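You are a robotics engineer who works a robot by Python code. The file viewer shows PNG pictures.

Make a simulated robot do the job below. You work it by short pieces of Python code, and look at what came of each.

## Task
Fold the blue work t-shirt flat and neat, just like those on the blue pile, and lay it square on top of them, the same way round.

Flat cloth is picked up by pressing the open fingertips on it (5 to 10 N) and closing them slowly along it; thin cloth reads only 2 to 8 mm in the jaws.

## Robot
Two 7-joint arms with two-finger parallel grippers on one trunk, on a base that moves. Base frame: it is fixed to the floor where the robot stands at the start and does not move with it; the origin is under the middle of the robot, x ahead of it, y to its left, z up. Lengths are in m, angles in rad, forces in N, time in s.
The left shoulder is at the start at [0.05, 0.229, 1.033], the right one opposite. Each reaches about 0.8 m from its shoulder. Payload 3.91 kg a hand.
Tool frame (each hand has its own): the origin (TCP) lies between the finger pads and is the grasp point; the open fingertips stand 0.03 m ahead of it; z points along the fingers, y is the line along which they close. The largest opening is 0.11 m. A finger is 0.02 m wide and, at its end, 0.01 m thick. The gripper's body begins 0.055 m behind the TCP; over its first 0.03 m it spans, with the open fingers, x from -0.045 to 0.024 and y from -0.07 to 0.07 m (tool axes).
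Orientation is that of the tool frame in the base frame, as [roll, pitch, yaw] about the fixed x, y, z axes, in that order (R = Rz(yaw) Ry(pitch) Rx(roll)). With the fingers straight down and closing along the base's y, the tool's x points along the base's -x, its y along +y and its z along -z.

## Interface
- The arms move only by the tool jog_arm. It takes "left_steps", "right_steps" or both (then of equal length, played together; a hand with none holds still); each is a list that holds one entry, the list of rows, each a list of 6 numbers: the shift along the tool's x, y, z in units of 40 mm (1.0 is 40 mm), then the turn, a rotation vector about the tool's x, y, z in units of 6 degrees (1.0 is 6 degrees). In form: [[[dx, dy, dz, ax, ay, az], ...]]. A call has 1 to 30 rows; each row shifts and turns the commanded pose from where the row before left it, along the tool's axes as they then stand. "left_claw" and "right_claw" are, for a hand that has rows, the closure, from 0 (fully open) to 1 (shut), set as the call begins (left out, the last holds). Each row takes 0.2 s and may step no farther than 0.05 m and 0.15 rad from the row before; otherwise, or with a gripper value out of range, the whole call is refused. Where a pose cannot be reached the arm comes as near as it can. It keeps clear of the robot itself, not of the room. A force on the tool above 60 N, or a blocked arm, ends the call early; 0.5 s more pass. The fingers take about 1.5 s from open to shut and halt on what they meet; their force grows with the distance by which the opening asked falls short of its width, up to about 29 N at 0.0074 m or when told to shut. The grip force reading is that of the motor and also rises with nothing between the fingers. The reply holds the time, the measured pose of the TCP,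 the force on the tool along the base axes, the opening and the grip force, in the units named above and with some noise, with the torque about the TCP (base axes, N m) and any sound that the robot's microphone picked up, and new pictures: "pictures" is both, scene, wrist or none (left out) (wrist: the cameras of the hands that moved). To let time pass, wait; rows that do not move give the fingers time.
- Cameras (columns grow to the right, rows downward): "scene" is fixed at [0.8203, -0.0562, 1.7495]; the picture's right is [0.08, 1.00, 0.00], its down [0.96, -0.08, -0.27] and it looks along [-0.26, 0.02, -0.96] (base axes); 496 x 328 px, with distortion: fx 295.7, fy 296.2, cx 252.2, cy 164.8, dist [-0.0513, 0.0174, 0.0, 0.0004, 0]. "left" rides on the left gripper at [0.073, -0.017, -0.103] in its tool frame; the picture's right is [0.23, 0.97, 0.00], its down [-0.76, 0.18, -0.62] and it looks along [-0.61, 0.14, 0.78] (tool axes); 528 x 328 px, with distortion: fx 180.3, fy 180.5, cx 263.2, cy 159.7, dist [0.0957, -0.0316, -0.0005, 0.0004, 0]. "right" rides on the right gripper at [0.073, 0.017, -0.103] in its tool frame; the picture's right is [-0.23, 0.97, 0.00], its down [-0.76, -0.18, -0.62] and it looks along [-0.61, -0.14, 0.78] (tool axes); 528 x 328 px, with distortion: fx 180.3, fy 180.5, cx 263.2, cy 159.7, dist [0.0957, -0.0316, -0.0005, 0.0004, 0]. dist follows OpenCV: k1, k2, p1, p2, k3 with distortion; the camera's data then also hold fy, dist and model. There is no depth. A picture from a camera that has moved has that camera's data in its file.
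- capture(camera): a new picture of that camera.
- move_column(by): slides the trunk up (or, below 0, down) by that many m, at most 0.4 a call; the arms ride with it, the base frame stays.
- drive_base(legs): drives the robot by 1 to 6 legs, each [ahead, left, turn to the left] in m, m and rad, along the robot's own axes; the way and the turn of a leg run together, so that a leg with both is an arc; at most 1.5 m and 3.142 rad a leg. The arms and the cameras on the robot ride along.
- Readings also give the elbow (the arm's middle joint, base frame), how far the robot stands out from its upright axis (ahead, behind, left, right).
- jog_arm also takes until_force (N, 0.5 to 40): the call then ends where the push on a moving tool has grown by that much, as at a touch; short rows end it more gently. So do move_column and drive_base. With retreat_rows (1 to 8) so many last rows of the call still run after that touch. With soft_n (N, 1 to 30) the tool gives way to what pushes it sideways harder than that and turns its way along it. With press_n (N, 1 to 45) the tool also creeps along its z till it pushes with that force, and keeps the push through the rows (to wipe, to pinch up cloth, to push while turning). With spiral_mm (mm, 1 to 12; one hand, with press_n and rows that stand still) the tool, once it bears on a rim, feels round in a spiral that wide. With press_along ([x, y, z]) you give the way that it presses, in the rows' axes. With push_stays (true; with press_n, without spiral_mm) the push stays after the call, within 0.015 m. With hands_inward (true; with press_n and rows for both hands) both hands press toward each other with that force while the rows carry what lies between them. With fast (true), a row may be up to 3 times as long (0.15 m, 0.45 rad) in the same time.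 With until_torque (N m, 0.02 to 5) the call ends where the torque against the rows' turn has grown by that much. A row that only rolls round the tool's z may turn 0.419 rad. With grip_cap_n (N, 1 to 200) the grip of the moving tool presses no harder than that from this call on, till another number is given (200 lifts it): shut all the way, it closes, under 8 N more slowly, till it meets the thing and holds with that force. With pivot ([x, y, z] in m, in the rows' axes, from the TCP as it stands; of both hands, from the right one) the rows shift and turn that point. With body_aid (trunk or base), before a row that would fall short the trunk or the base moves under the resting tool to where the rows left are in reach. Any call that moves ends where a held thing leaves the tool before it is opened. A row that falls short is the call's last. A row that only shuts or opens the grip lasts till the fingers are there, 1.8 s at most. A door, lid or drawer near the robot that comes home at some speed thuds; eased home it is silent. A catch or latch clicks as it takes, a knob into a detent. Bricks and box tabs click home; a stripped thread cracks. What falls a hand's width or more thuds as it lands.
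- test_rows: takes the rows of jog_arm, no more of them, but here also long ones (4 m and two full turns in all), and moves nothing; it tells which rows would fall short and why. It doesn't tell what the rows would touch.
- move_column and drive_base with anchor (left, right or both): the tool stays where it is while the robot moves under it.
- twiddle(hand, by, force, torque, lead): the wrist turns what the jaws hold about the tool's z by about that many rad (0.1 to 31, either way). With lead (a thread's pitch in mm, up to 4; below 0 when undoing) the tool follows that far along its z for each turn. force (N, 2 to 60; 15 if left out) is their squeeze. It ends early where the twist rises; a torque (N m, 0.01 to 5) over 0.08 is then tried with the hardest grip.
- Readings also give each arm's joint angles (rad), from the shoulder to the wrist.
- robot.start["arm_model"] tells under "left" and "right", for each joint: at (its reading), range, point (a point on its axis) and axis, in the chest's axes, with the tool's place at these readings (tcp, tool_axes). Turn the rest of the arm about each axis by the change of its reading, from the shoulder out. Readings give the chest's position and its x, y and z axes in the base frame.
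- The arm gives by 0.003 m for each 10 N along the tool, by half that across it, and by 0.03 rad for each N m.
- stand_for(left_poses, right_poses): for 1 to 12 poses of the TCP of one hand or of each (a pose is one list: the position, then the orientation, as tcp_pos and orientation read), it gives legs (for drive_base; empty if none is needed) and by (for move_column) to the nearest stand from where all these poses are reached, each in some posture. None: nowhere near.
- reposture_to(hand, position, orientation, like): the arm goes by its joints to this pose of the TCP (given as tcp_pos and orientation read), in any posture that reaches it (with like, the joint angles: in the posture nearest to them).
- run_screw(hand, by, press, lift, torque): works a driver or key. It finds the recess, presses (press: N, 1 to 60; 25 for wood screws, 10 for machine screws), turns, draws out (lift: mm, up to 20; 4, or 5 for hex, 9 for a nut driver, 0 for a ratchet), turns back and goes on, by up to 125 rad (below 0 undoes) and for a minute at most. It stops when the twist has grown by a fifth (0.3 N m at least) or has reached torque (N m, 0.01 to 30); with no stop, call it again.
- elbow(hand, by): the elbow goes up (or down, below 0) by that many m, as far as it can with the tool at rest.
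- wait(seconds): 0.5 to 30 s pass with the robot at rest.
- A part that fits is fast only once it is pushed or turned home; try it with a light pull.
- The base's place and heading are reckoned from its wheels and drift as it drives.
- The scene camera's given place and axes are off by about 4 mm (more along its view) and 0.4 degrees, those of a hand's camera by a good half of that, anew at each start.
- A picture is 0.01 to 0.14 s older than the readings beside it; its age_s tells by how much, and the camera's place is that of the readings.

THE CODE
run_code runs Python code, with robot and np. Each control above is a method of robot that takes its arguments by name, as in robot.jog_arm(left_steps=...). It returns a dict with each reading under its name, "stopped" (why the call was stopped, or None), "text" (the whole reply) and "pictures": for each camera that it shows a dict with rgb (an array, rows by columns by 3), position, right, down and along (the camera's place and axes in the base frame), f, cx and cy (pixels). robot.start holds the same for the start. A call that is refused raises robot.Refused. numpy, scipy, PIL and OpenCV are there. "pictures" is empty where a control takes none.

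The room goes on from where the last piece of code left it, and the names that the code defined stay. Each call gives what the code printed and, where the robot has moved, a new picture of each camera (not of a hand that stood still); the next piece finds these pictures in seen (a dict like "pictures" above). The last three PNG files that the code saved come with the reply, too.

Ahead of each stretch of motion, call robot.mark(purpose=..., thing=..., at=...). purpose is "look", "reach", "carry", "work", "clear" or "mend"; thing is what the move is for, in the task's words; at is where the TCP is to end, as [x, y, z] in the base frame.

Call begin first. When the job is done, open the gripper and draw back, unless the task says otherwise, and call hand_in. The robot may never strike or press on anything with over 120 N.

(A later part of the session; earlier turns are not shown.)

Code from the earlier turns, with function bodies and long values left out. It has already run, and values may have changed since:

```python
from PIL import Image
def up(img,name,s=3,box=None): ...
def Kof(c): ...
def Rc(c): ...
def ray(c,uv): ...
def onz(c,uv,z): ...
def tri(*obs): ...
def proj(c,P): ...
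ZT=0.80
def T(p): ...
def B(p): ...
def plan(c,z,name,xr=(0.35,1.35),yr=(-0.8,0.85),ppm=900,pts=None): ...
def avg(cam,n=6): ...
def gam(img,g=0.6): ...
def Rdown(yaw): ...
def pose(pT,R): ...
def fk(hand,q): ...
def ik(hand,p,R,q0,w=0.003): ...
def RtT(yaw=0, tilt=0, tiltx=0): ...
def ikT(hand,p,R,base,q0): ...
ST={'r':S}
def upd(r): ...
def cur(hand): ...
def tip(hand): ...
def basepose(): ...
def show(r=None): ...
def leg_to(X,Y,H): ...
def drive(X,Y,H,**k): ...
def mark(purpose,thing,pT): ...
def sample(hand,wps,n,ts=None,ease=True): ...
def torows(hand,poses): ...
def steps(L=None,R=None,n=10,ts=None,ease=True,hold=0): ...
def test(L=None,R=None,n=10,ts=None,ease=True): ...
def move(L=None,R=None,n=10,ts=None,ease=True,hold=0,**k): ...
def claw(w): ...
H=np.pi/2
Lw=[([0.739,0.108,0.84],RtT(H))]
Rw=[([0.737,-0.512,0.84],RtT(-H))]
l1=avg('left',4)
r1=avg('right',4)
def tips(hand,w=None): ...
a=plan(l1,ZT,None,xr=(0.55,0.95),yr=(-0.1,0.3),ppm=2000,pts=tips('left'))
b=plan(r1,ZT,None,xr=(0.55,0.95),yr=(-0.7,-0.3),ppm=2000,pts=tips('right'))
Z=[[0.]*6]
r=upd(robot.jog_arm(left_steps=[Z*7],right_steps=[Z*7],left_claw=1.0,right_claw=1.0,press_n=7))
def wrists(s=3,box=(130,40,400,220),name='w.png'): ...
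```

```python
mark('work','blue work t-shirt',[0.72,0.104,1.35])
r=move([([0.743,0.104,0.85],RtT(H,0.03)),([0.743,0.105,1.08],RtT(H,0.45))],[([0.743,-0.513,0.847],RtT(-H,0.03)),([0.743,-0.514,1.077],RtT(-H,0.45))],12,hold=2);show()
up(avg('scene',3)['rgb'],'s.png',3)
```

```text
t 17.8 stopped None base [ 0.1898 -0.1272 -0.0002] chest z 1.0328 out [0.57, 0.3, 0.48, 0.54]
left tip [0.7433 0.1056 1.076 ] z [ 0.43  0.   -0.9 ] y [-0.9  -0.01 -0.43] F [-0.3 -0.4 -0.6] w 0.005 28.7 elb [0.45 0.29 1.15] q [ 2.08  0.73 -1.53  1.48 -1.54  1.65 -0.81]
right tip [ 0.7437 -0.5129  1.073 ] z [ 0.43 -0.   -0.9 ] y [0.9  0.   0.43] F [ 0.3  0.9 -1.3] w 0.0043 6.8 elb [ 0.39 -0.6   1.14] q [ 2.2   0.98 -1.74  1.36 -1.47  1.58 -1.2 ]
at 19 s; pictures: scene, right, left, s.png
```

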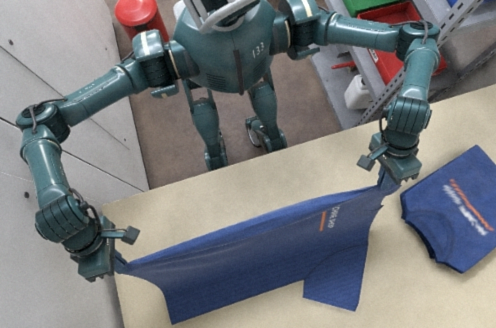

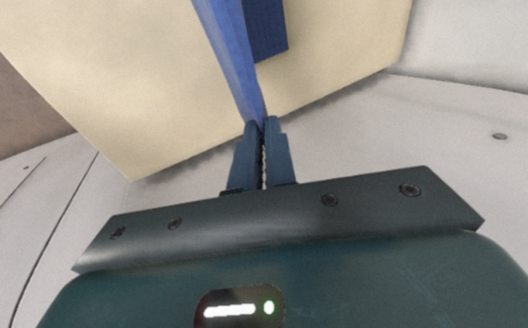

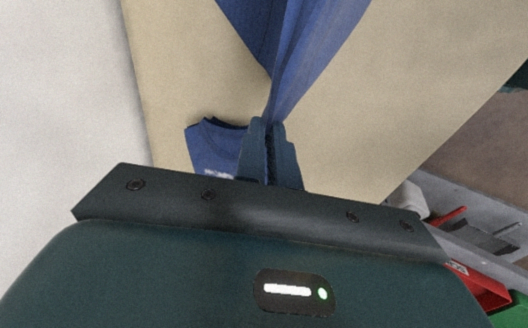

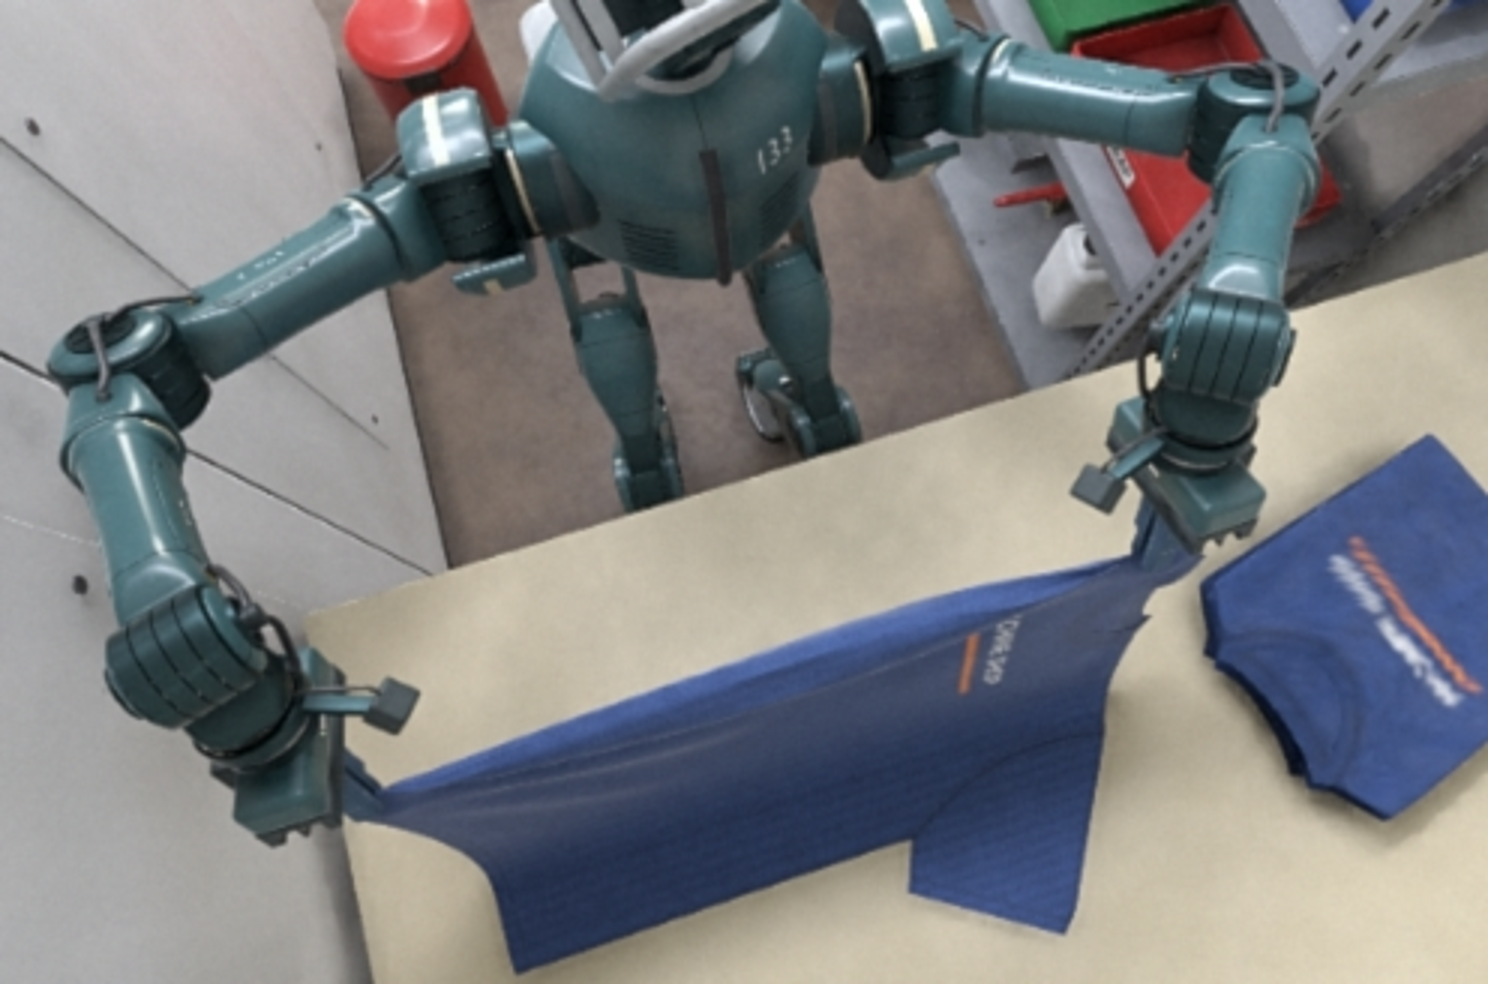

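```python
Lw=[([0.735,0.1065,1.31],RtT(H,0.9))];Rw=[([0.735,-0.514,1.307],RtT(-H,0.9))]
t=test(Lw,Rw,9)
if 'every row' in t:
    r=move(Lw,Rw,9,right_claw=1.0);show()
    up(avg('scene',1)['rgb'],'s0.png',2)
    if r['right_gripper_width']>0.002 and r['left_gripper_width']>0.002 and not r['stopped']:
        mark('work','blue work t-shirt',[0.43,0.104,1.32])
        r=drive(-0.10,-0.127,0.0);show()
        up(avg('scene',3)['rgb'],'s.png',3)
```

```text
every row is in reach
t 20.8 stopped None base [ 0.1898 -0.1272 -0.0002] chest z 1.0329 out [0.56, 0.3, 0.45, 0.5]
left tip [0.7348 0.1063 1.3097] z [ 0.79 -0.   -0.62] y [-0.62 -0.   -0.79] F [-0.  -0.2 -1. ] w 0.0046 29.1 elb [0.42 0.26 1.23] q [ 2.39  0.59 -1.42  1.2  -1.67  1.64 -0.97]
right tip [ 0.7353 -0.5135  1.3068] z [ 0.78 -0.01 -0.62] y [0.62 0.   0.78] F [ 0.2  1.1 -1.2] w 0.0043 6.6 elb [ 0.37 -0.57  1.22] q [ 2.5   0.81 -1.63  1.06 -1.54  1.55 -1.32]
t 23.3 stopped None base [-0.1024 -0.1313  0.0048] chest z 1.0329 out [0.56, 0.3, 0.45, 0.5]
left tip [0.4485 0.1052 1.3086] z [ 0.78 -0.   -0.62] y [-0.62 -0.   -0.78] F [ 0.2 -0.6 -1. ] w 0.0046 29.1 elb [0.13 0.26 1.23] q [ 2.39  0.59 -1.42  1.2  -1.67  1.64 -0.97]
right tip [ 0.4483 -0.5154  1.3056] z [ 0.78 -0.01 -0.62] y [0.62 0.   0.78] F [ 0.2  1.1 -1. ] w 0.0043 6.6 elb [ 0.09 -0.57  1.22] q [ 2.5   0.82 -1.63  1.07 -1.54  1.55 -1.32]
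at 24 s; pictures: scene, right, left, s0.png, s.png
```

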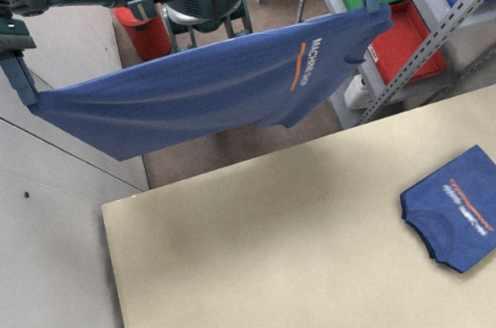

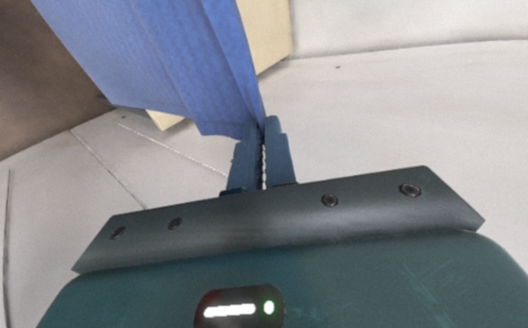

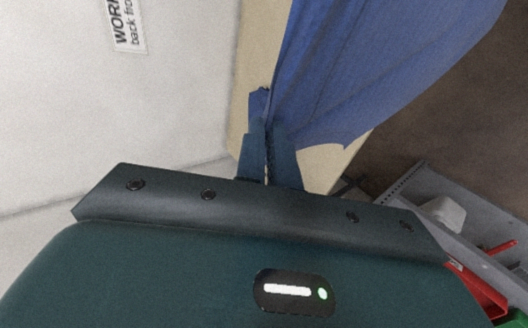

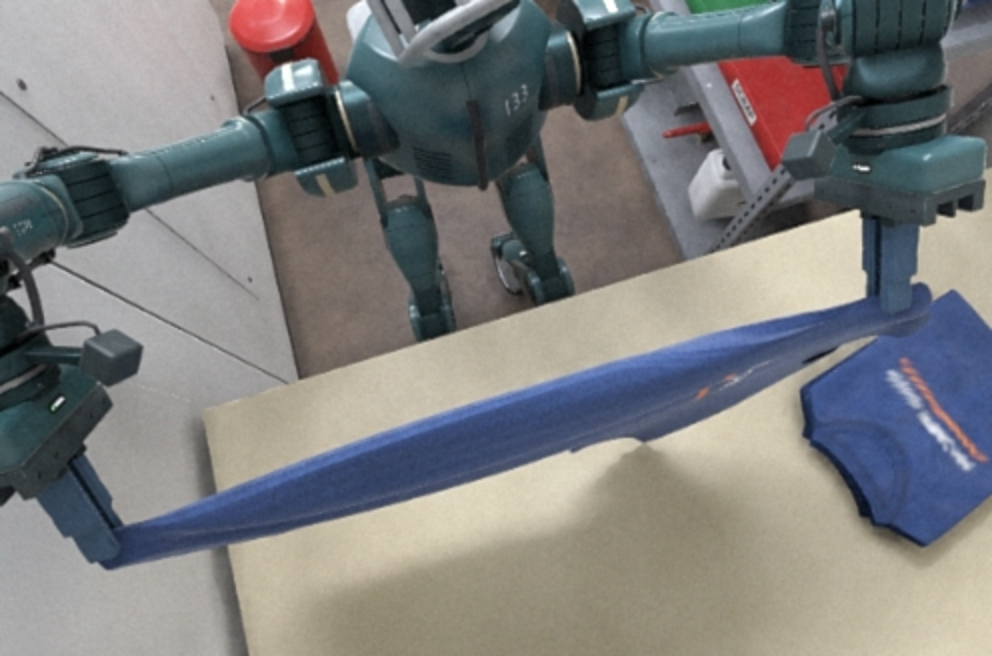

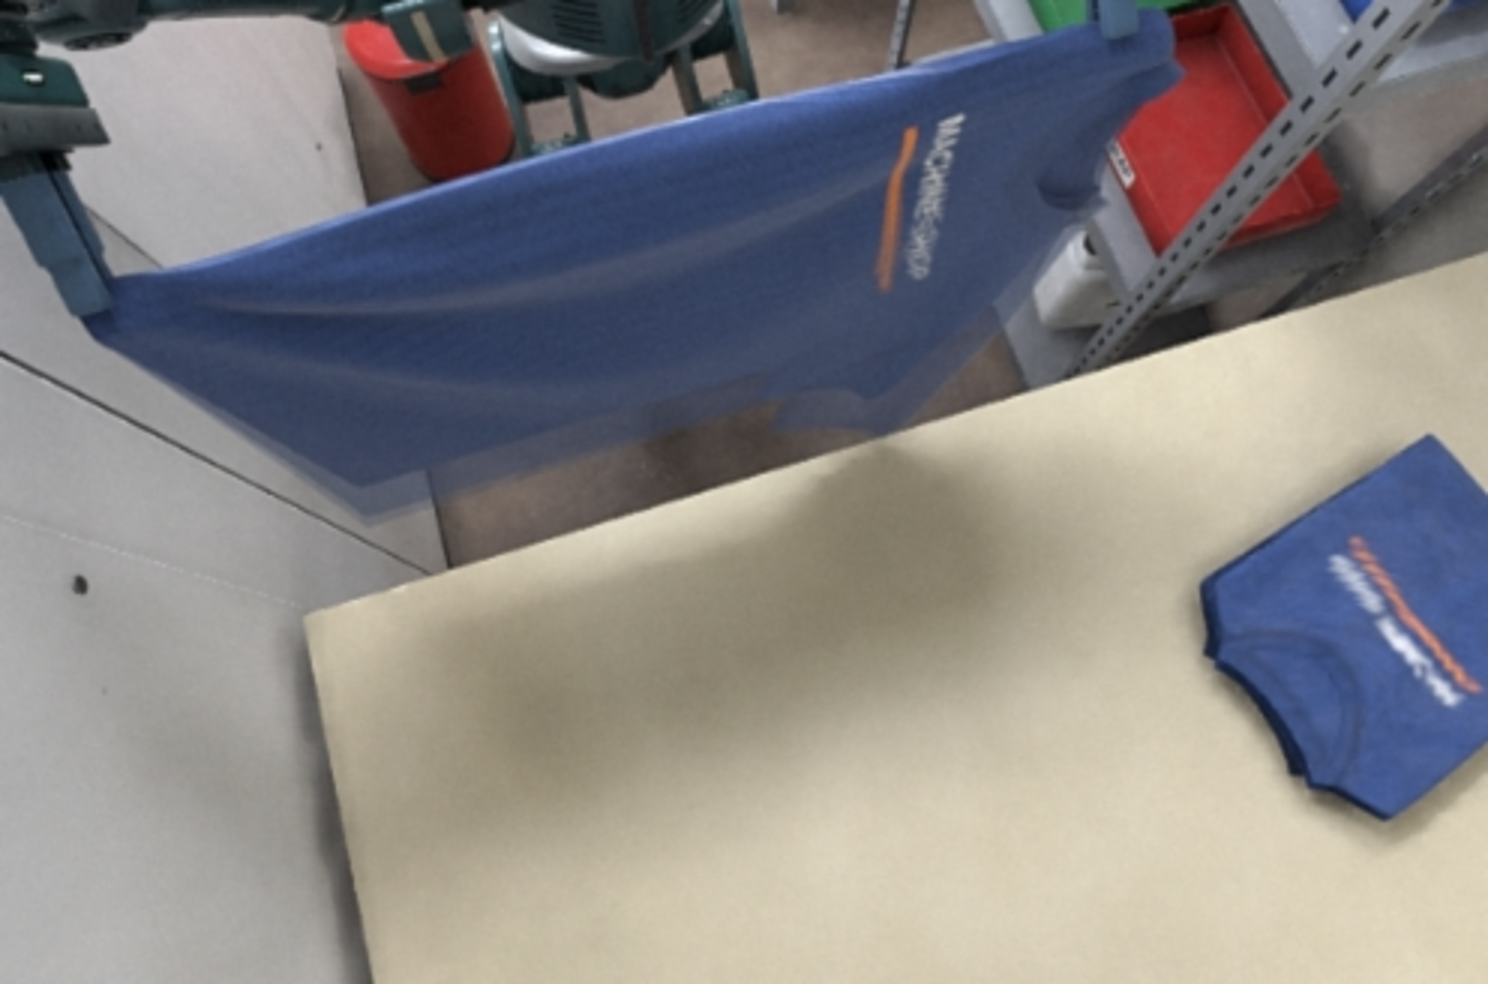

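```python
lc2=avg('left',4);s=robot.capture(camera='scene')['pictures']['scene']
im=Image.fromarray(lc2['rgb']).crop((80,0,180,80)).rotate(-90,expand=True);im.resize((im.width*8,im.height*8),Image.BICUBIC).save('a.png')
up(s['rgb'],'s.png',2);up(gam(lc2['rgb']),'b.png',2)
```

```text
at 26 s; pictures: a.png, s.png, b.png
```

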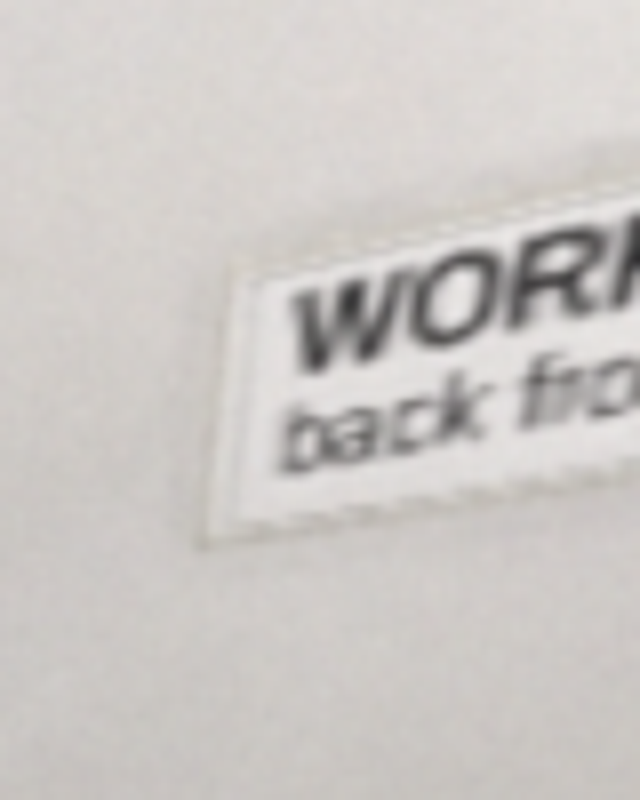

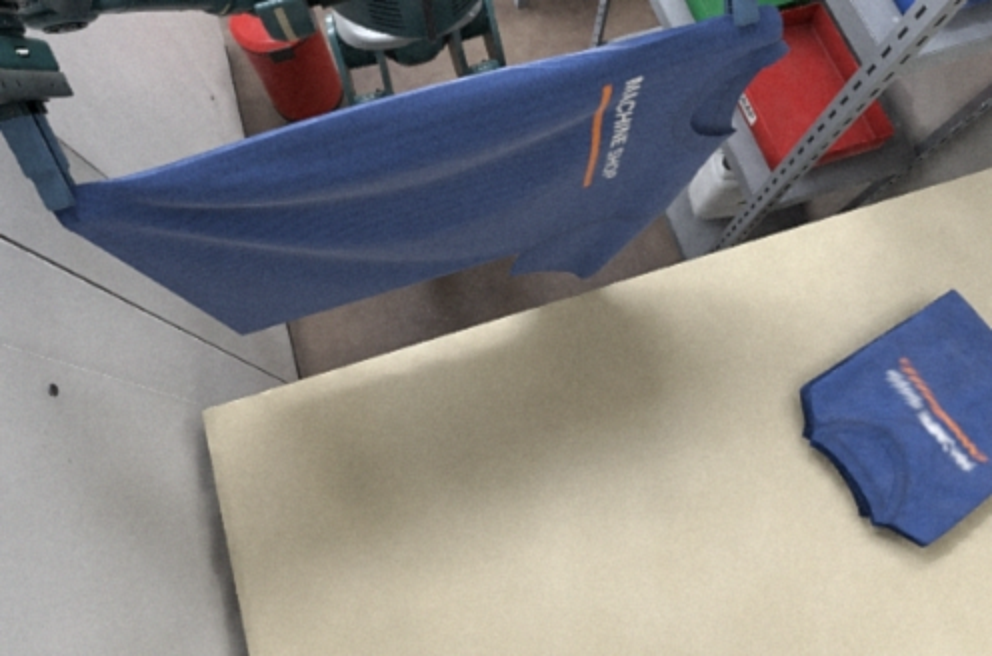

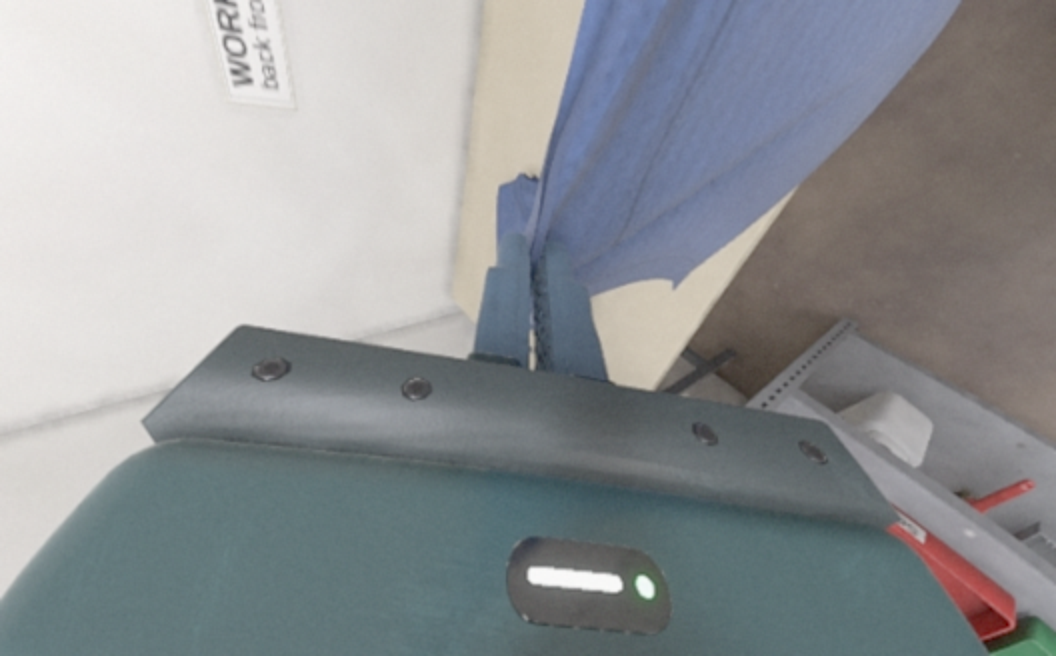

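```python
mark('work','blue work t-shirt',[1.0,0.125,0.85])
Lw=[([0.44,0.118,1.13],RtT(H,0.6)),([0.46,0.125,1.0],RtT(H,0.35)),([0.515,0.125,0.95],RtT(H,0.25))]
Rw=[([0.44,-0.503,1.127],RtT(-H,0.6)),([0.46,-0.496,0.997],RtT(-H,0.35)),([0.515,-0.496,0.947],RtT(-H,0.25))]
t=test(Lw,Rw,14)
if 'every row' in t:
    r=move(Lw,Rw,14);show()
    up(avg('scene',1)['rgb'],'s0.png',2)
    r=drive(0.17,-0.15,0.0);show()
    up(avg('scene',2)['rgb'],'s.png',3)
```

```text
every row is in reach
t 30.3 stopped None base [-0.1022 -0.1304  0.0028] chest z 1.0326 out [0.65, 0.3, 0.46, 0.5]
left tip [0.514  0.1248 0.9506] z [ 0.25  0.   -0.97] y [-0.97  0.   -0.25] F [-0.3 -0.7 -0.9] w 0.0046 28.9 elb [0.2  0.27 1.1 ] q [ 1.84  0.63 -1.6   1.2  -1.55  1.56 -1.01]
right tip [ 0.5149 -0.4961  0.9478] z [ 0.25 -0.   -0.97] y [ 0.97 -0.    0.25] F [ 0.1  0.9 -1.4] w 0.0042 5.2 elb [ 0.17 -0.56  1.12] q [ 1.96  0.78 -1.84  1.08 -1.41  1.46 -1.28]
t 33.2 stopped None base [ 0.1732 -0.148   0.0028] chest z 1.0327 out [0.65, 0.3, 0.46, 0.5]
left tip [0.7884 0.1046 0.951 ] z [ 0.25  0.   -0.97] y [-0.97  0.   -0.25] F [-0.2 -0.4 -0.5] w 0.0046 28.7 elb [0.48 0.25 1.1 ] q [ 1.84  0.62 -1.6   1.18 -1.55  1.56 -1.02]
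right tip [ 0.7874 -0.5159  0.9473] z [ 0.25 -0.   -0.97] y [ 0.97 -0.    0.25] F [-0.2  0.9 -1.1] w 0.0042 6.2 elb [ 0.44 -0.58  1.12] q [ 1.96  0.78 -1.84  1.08 -1.4   1.46 -1.29]
at 34 s; pictures: scene, right, left, s0.png, s.png
```

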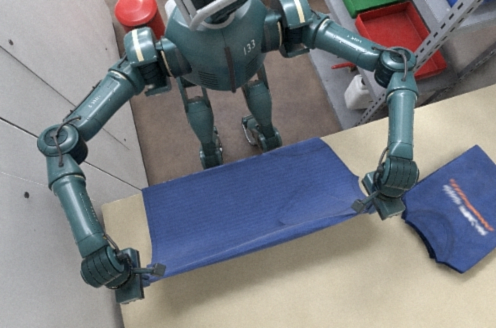

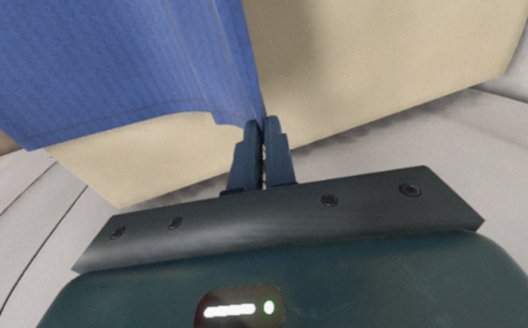

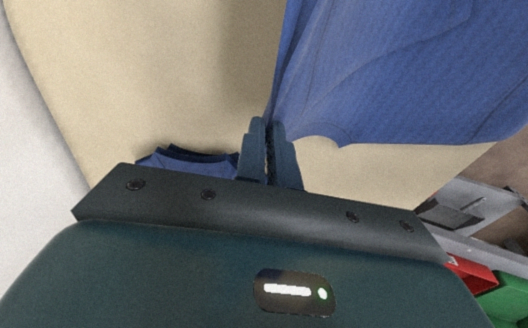

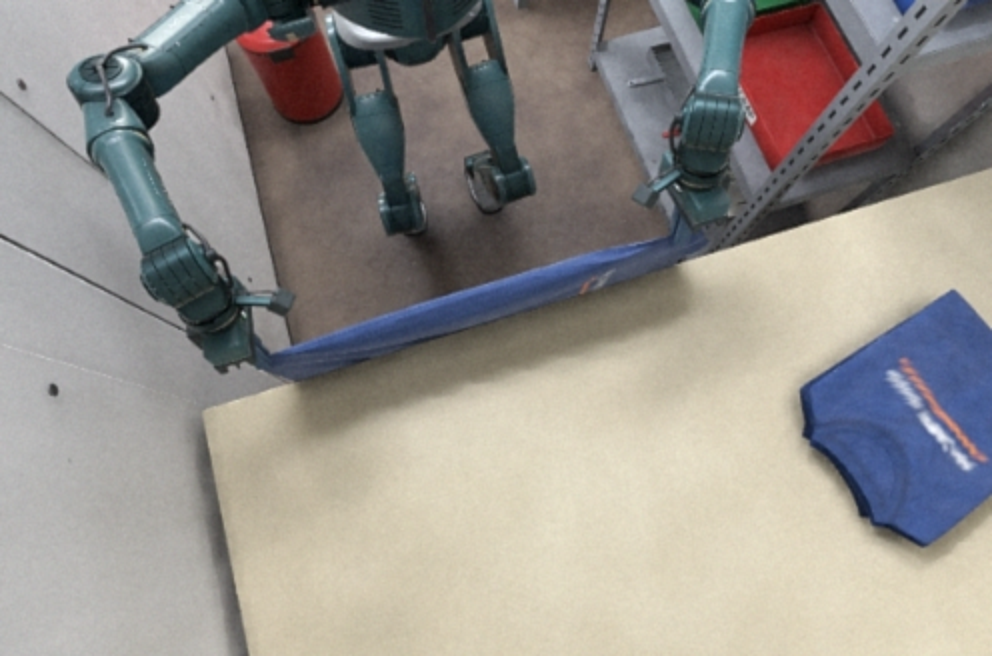

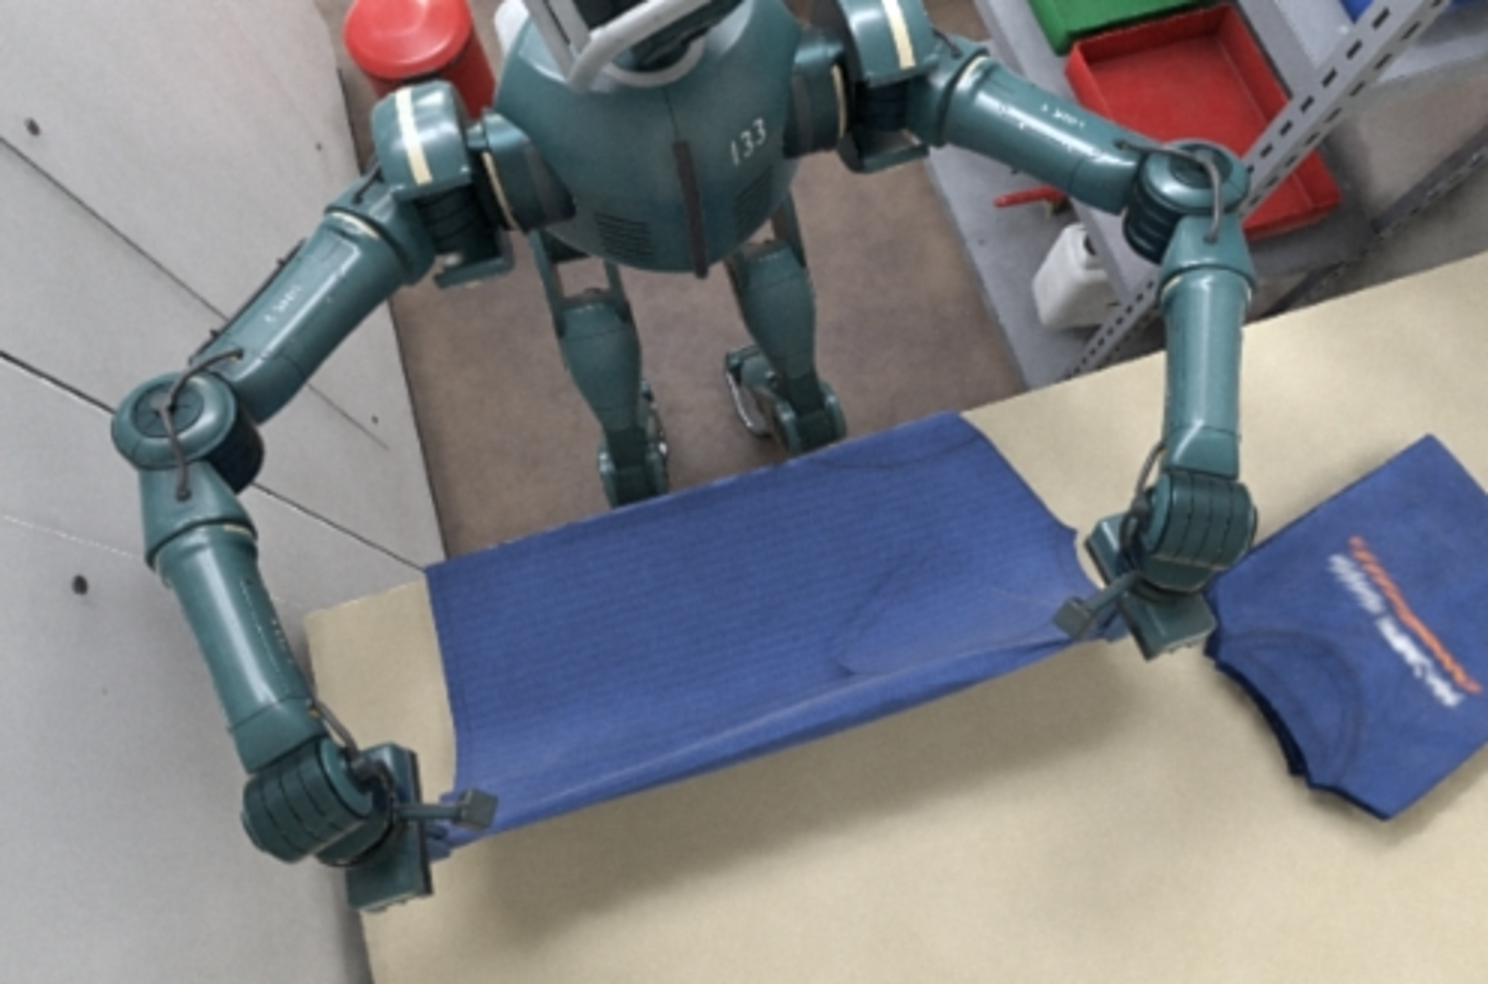

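```python
Lw=[([0.815,0.107,0.865],RtT(H,0.2))];Rw=[([0.815,-0.5135,0.862],RtT(-H,0.2))]
t=test(Lw,Rw,4)
if 'every row' in t:
    r=move(Lw,Rw,4);show()
    r=drive(0.33,-0.148,0.003);show();print(r['text'][:200])
    s=avg('scene',3);up(s['rgb'],'s.png',3);_=plan(s,0.805,'plan.png',xr=(0.4,1.2),yr=(-0.7,0.4),ppm=1300)
```

```text
every row is in reach
t 35.8 stopped None base [ 0.1735 -0.1447 -0.0002] chest z 1.0327 out [0.68, 0.3, 0.44, 0.48]
left tip [0.8144 0.1074 0.8649] z [ 0.2   0.   -0.98] y [-0.98  0.   -0.2 ] F [-0.1 -0.4  0.1] w 0.0046 28.6 elb [0.5  0.23 1.06] q [ 1.69  0.55 -1.63  1.03 -1.58  1.45 -1.09]
right tip [ 0.8142 -0.5135  0.8628] z [ 0.2   0.   -0.98] y [ 0.98 -0.    0.2 ] F [ 0.3  0.4 -0.8] w 0.0042 6.2 elb [ 0.47 -0.56  1.08] q [ 1.77  0.68 -1.84  0.92 -1.4   1.36 -1.35]
t 37.6 stopped None base [ 0.3255 -0.1491  0.0008] chest z 1.0325 out [0.68, 0.3, 0.44, 0.48]
left tip [0.9686 0.1037 0.8646] z [ 0.2   0.   -0.98] y [-0.98  0.   -0.2 ] F [-0.6 -0.2 -0.2] w 0.0046 28.4 elb [0.65 0.22 1.06] q [ 1.69  0.55 -1.63  1.03 -1.58  1.45 -1.09]
right tip [ 0.9684 -0.5169  0.862 ] z [ 0.2   0.   -0.98] y [ 0.98 -0.    0.2 ] F [-0.2  0.5 -0.8] w 0.0042 6.1 elb [ 0.63 -0.56  1.08] q [ 1.77  0.68 -1.84  0.91 -1.4   1.36 -1.36]
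clock: 37.6
left_tcp_pos: [0.9152, 0.316, 0.894]
left_orientation: [-2.941, 0.003, -1.347]
left_ft_force: [-0.5, -0.3, -0.2]
left_torque: [-0.04, -0.13, -0.04]
left_gripper_width: 0.0046
left_finger_f
at 38 s; pictures: scene, right, left, s.png, plan.png
```

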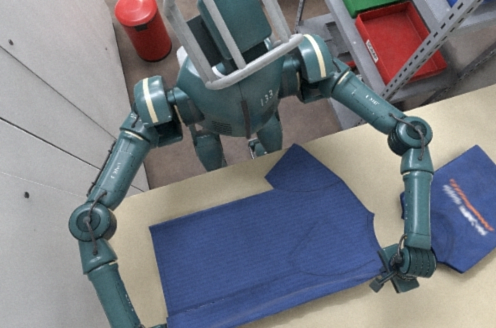

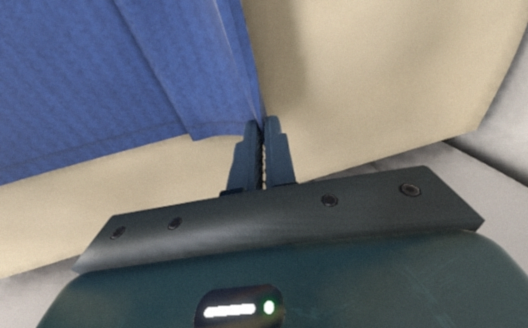

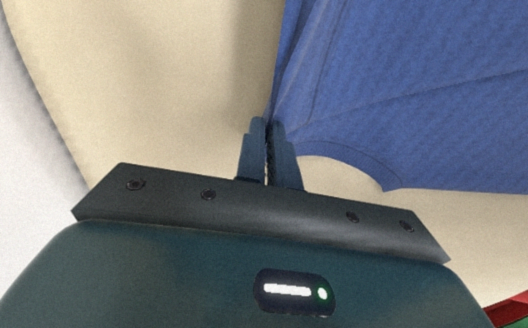

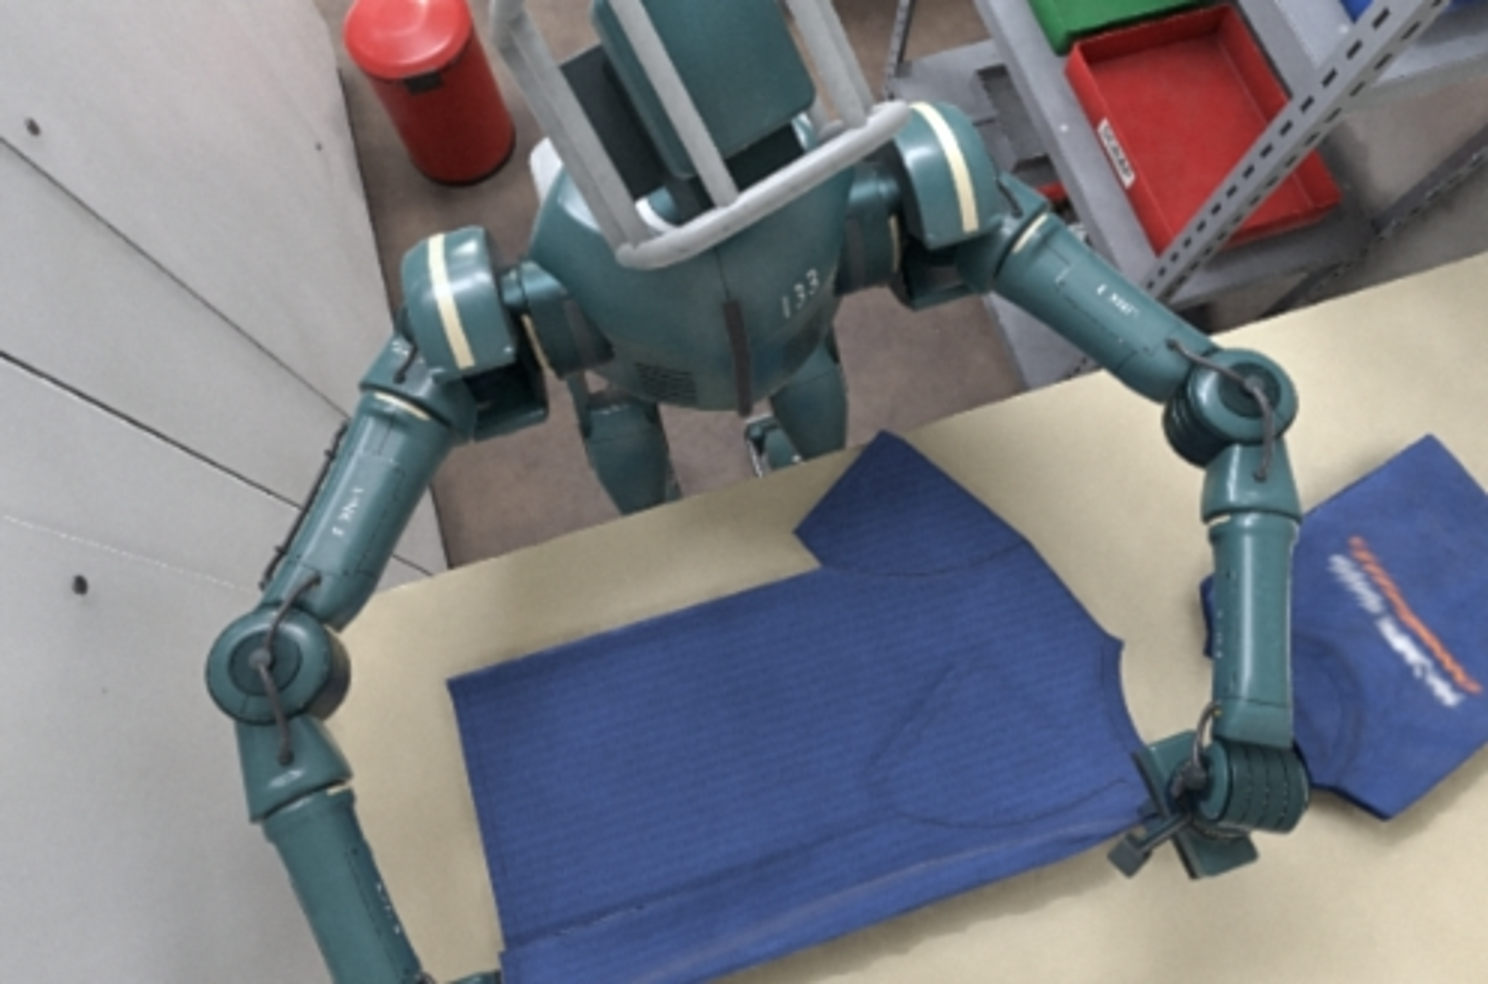

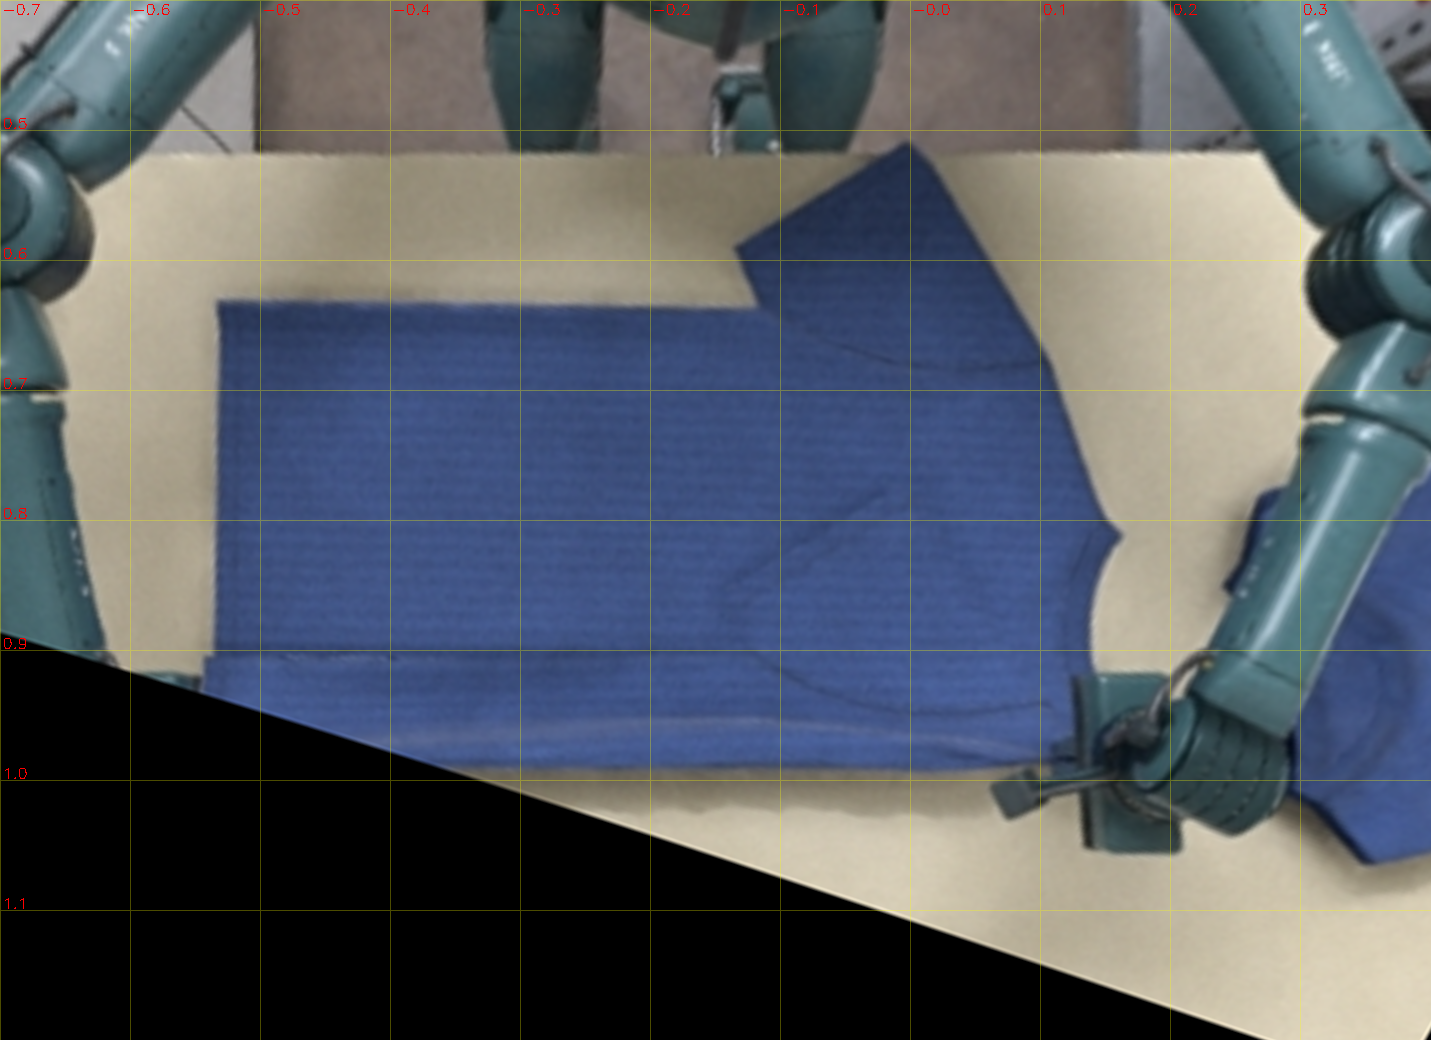

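```python
Lw=[([0.994,0.104,0.822],RtT(H,0.22))];Rw=[([0.997,-0.516,0.819],RtT(-H,0.24))]
t=test(Lw,Rw,4)
if 'every row' in t:
    r=move(Lw,Rw,4);show()
    wrists(name='w0.png',box=(100,0,400,200),s=2)
    mark('clear','blue work t-shirt',[1.02,0.104,0.87])
    Lw=[([1.018,0.104,0.826],RtT(H,0.33))];Rw=[([1.021,-0.516,0.823],RtT(-H,0.36))]
    t=test(Lw,Rw,4)
    r=move(Lw,Rw,4,left_claw=claw(0.04),right_claw=claw(0.04));show()
    wrists(box=(100,0,400,200))
    s=avg('scene',3);_=plan(s,0.805,'plan.png',xr=(0.4,1.2),yr=(-0.7,0.4),ppm=1300)
```

```text
every row is in reach
t 39.2 stopped None base [ 0.3289 -0.1536 -0.0022] chest z 1.0325 out [0.7, 0.3, 0.41, 0.45]
left tip [0.9945 0.1042 0.8218] z [ 0.22 -0.   -0.98] y [-0.98 -0.   -0.22] F [-0.9 -0.3  0.1] w 0.0046 29.4 elb [0.66 0.2  1.04] q [ 1.6   0.48 -1.64  0.87 -1.6   1.35 -1.17]
right tip [ 0.9978 -0.516   0.8188] z [ 0.24  0.   -0.97] y [ 0.97 -0.    0.24] F [-0.3  0.5 -0.2] w 0.0043 6.3 elb [ 0.65 -0.54  1.05] q [ 1.66  0.59 -1.82  0.74 -1.4   1.25 -1.43]
every row is in reach
t 40.8 stopped None base [ 0.3289 -0.1536 -0.0022] chest z 1.0325 out [0.72, 0.3, 0.41, 0.45]
left tip [1.018  0.1041 0.8262] z [ 0.32  0.   -0.95] y [-0.95 -0.   -0.32] F [0.1 0.6 0.2] w 0.0396 0.0 elb [0.66 0.2  1.04] q [ 1.6   0.47 -1.64  0.87 -1.65  1.25 -1.15]
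right tip [ 1.0206 -0.5161  0.8237] z [ 0.35 -0.01 -0.94] y [0.94 0.01 0.35] F [ 0.1  0.3 -0.4] w 0.0404 0.1 elb [ 0.64 -0.54  1.05] q [ 1.66  0.6  -1.82  0.76 -1.44  1.13 -1.41]
at 41 s; pictures: scene, right, left, w0.png, w.png, plan.png
```

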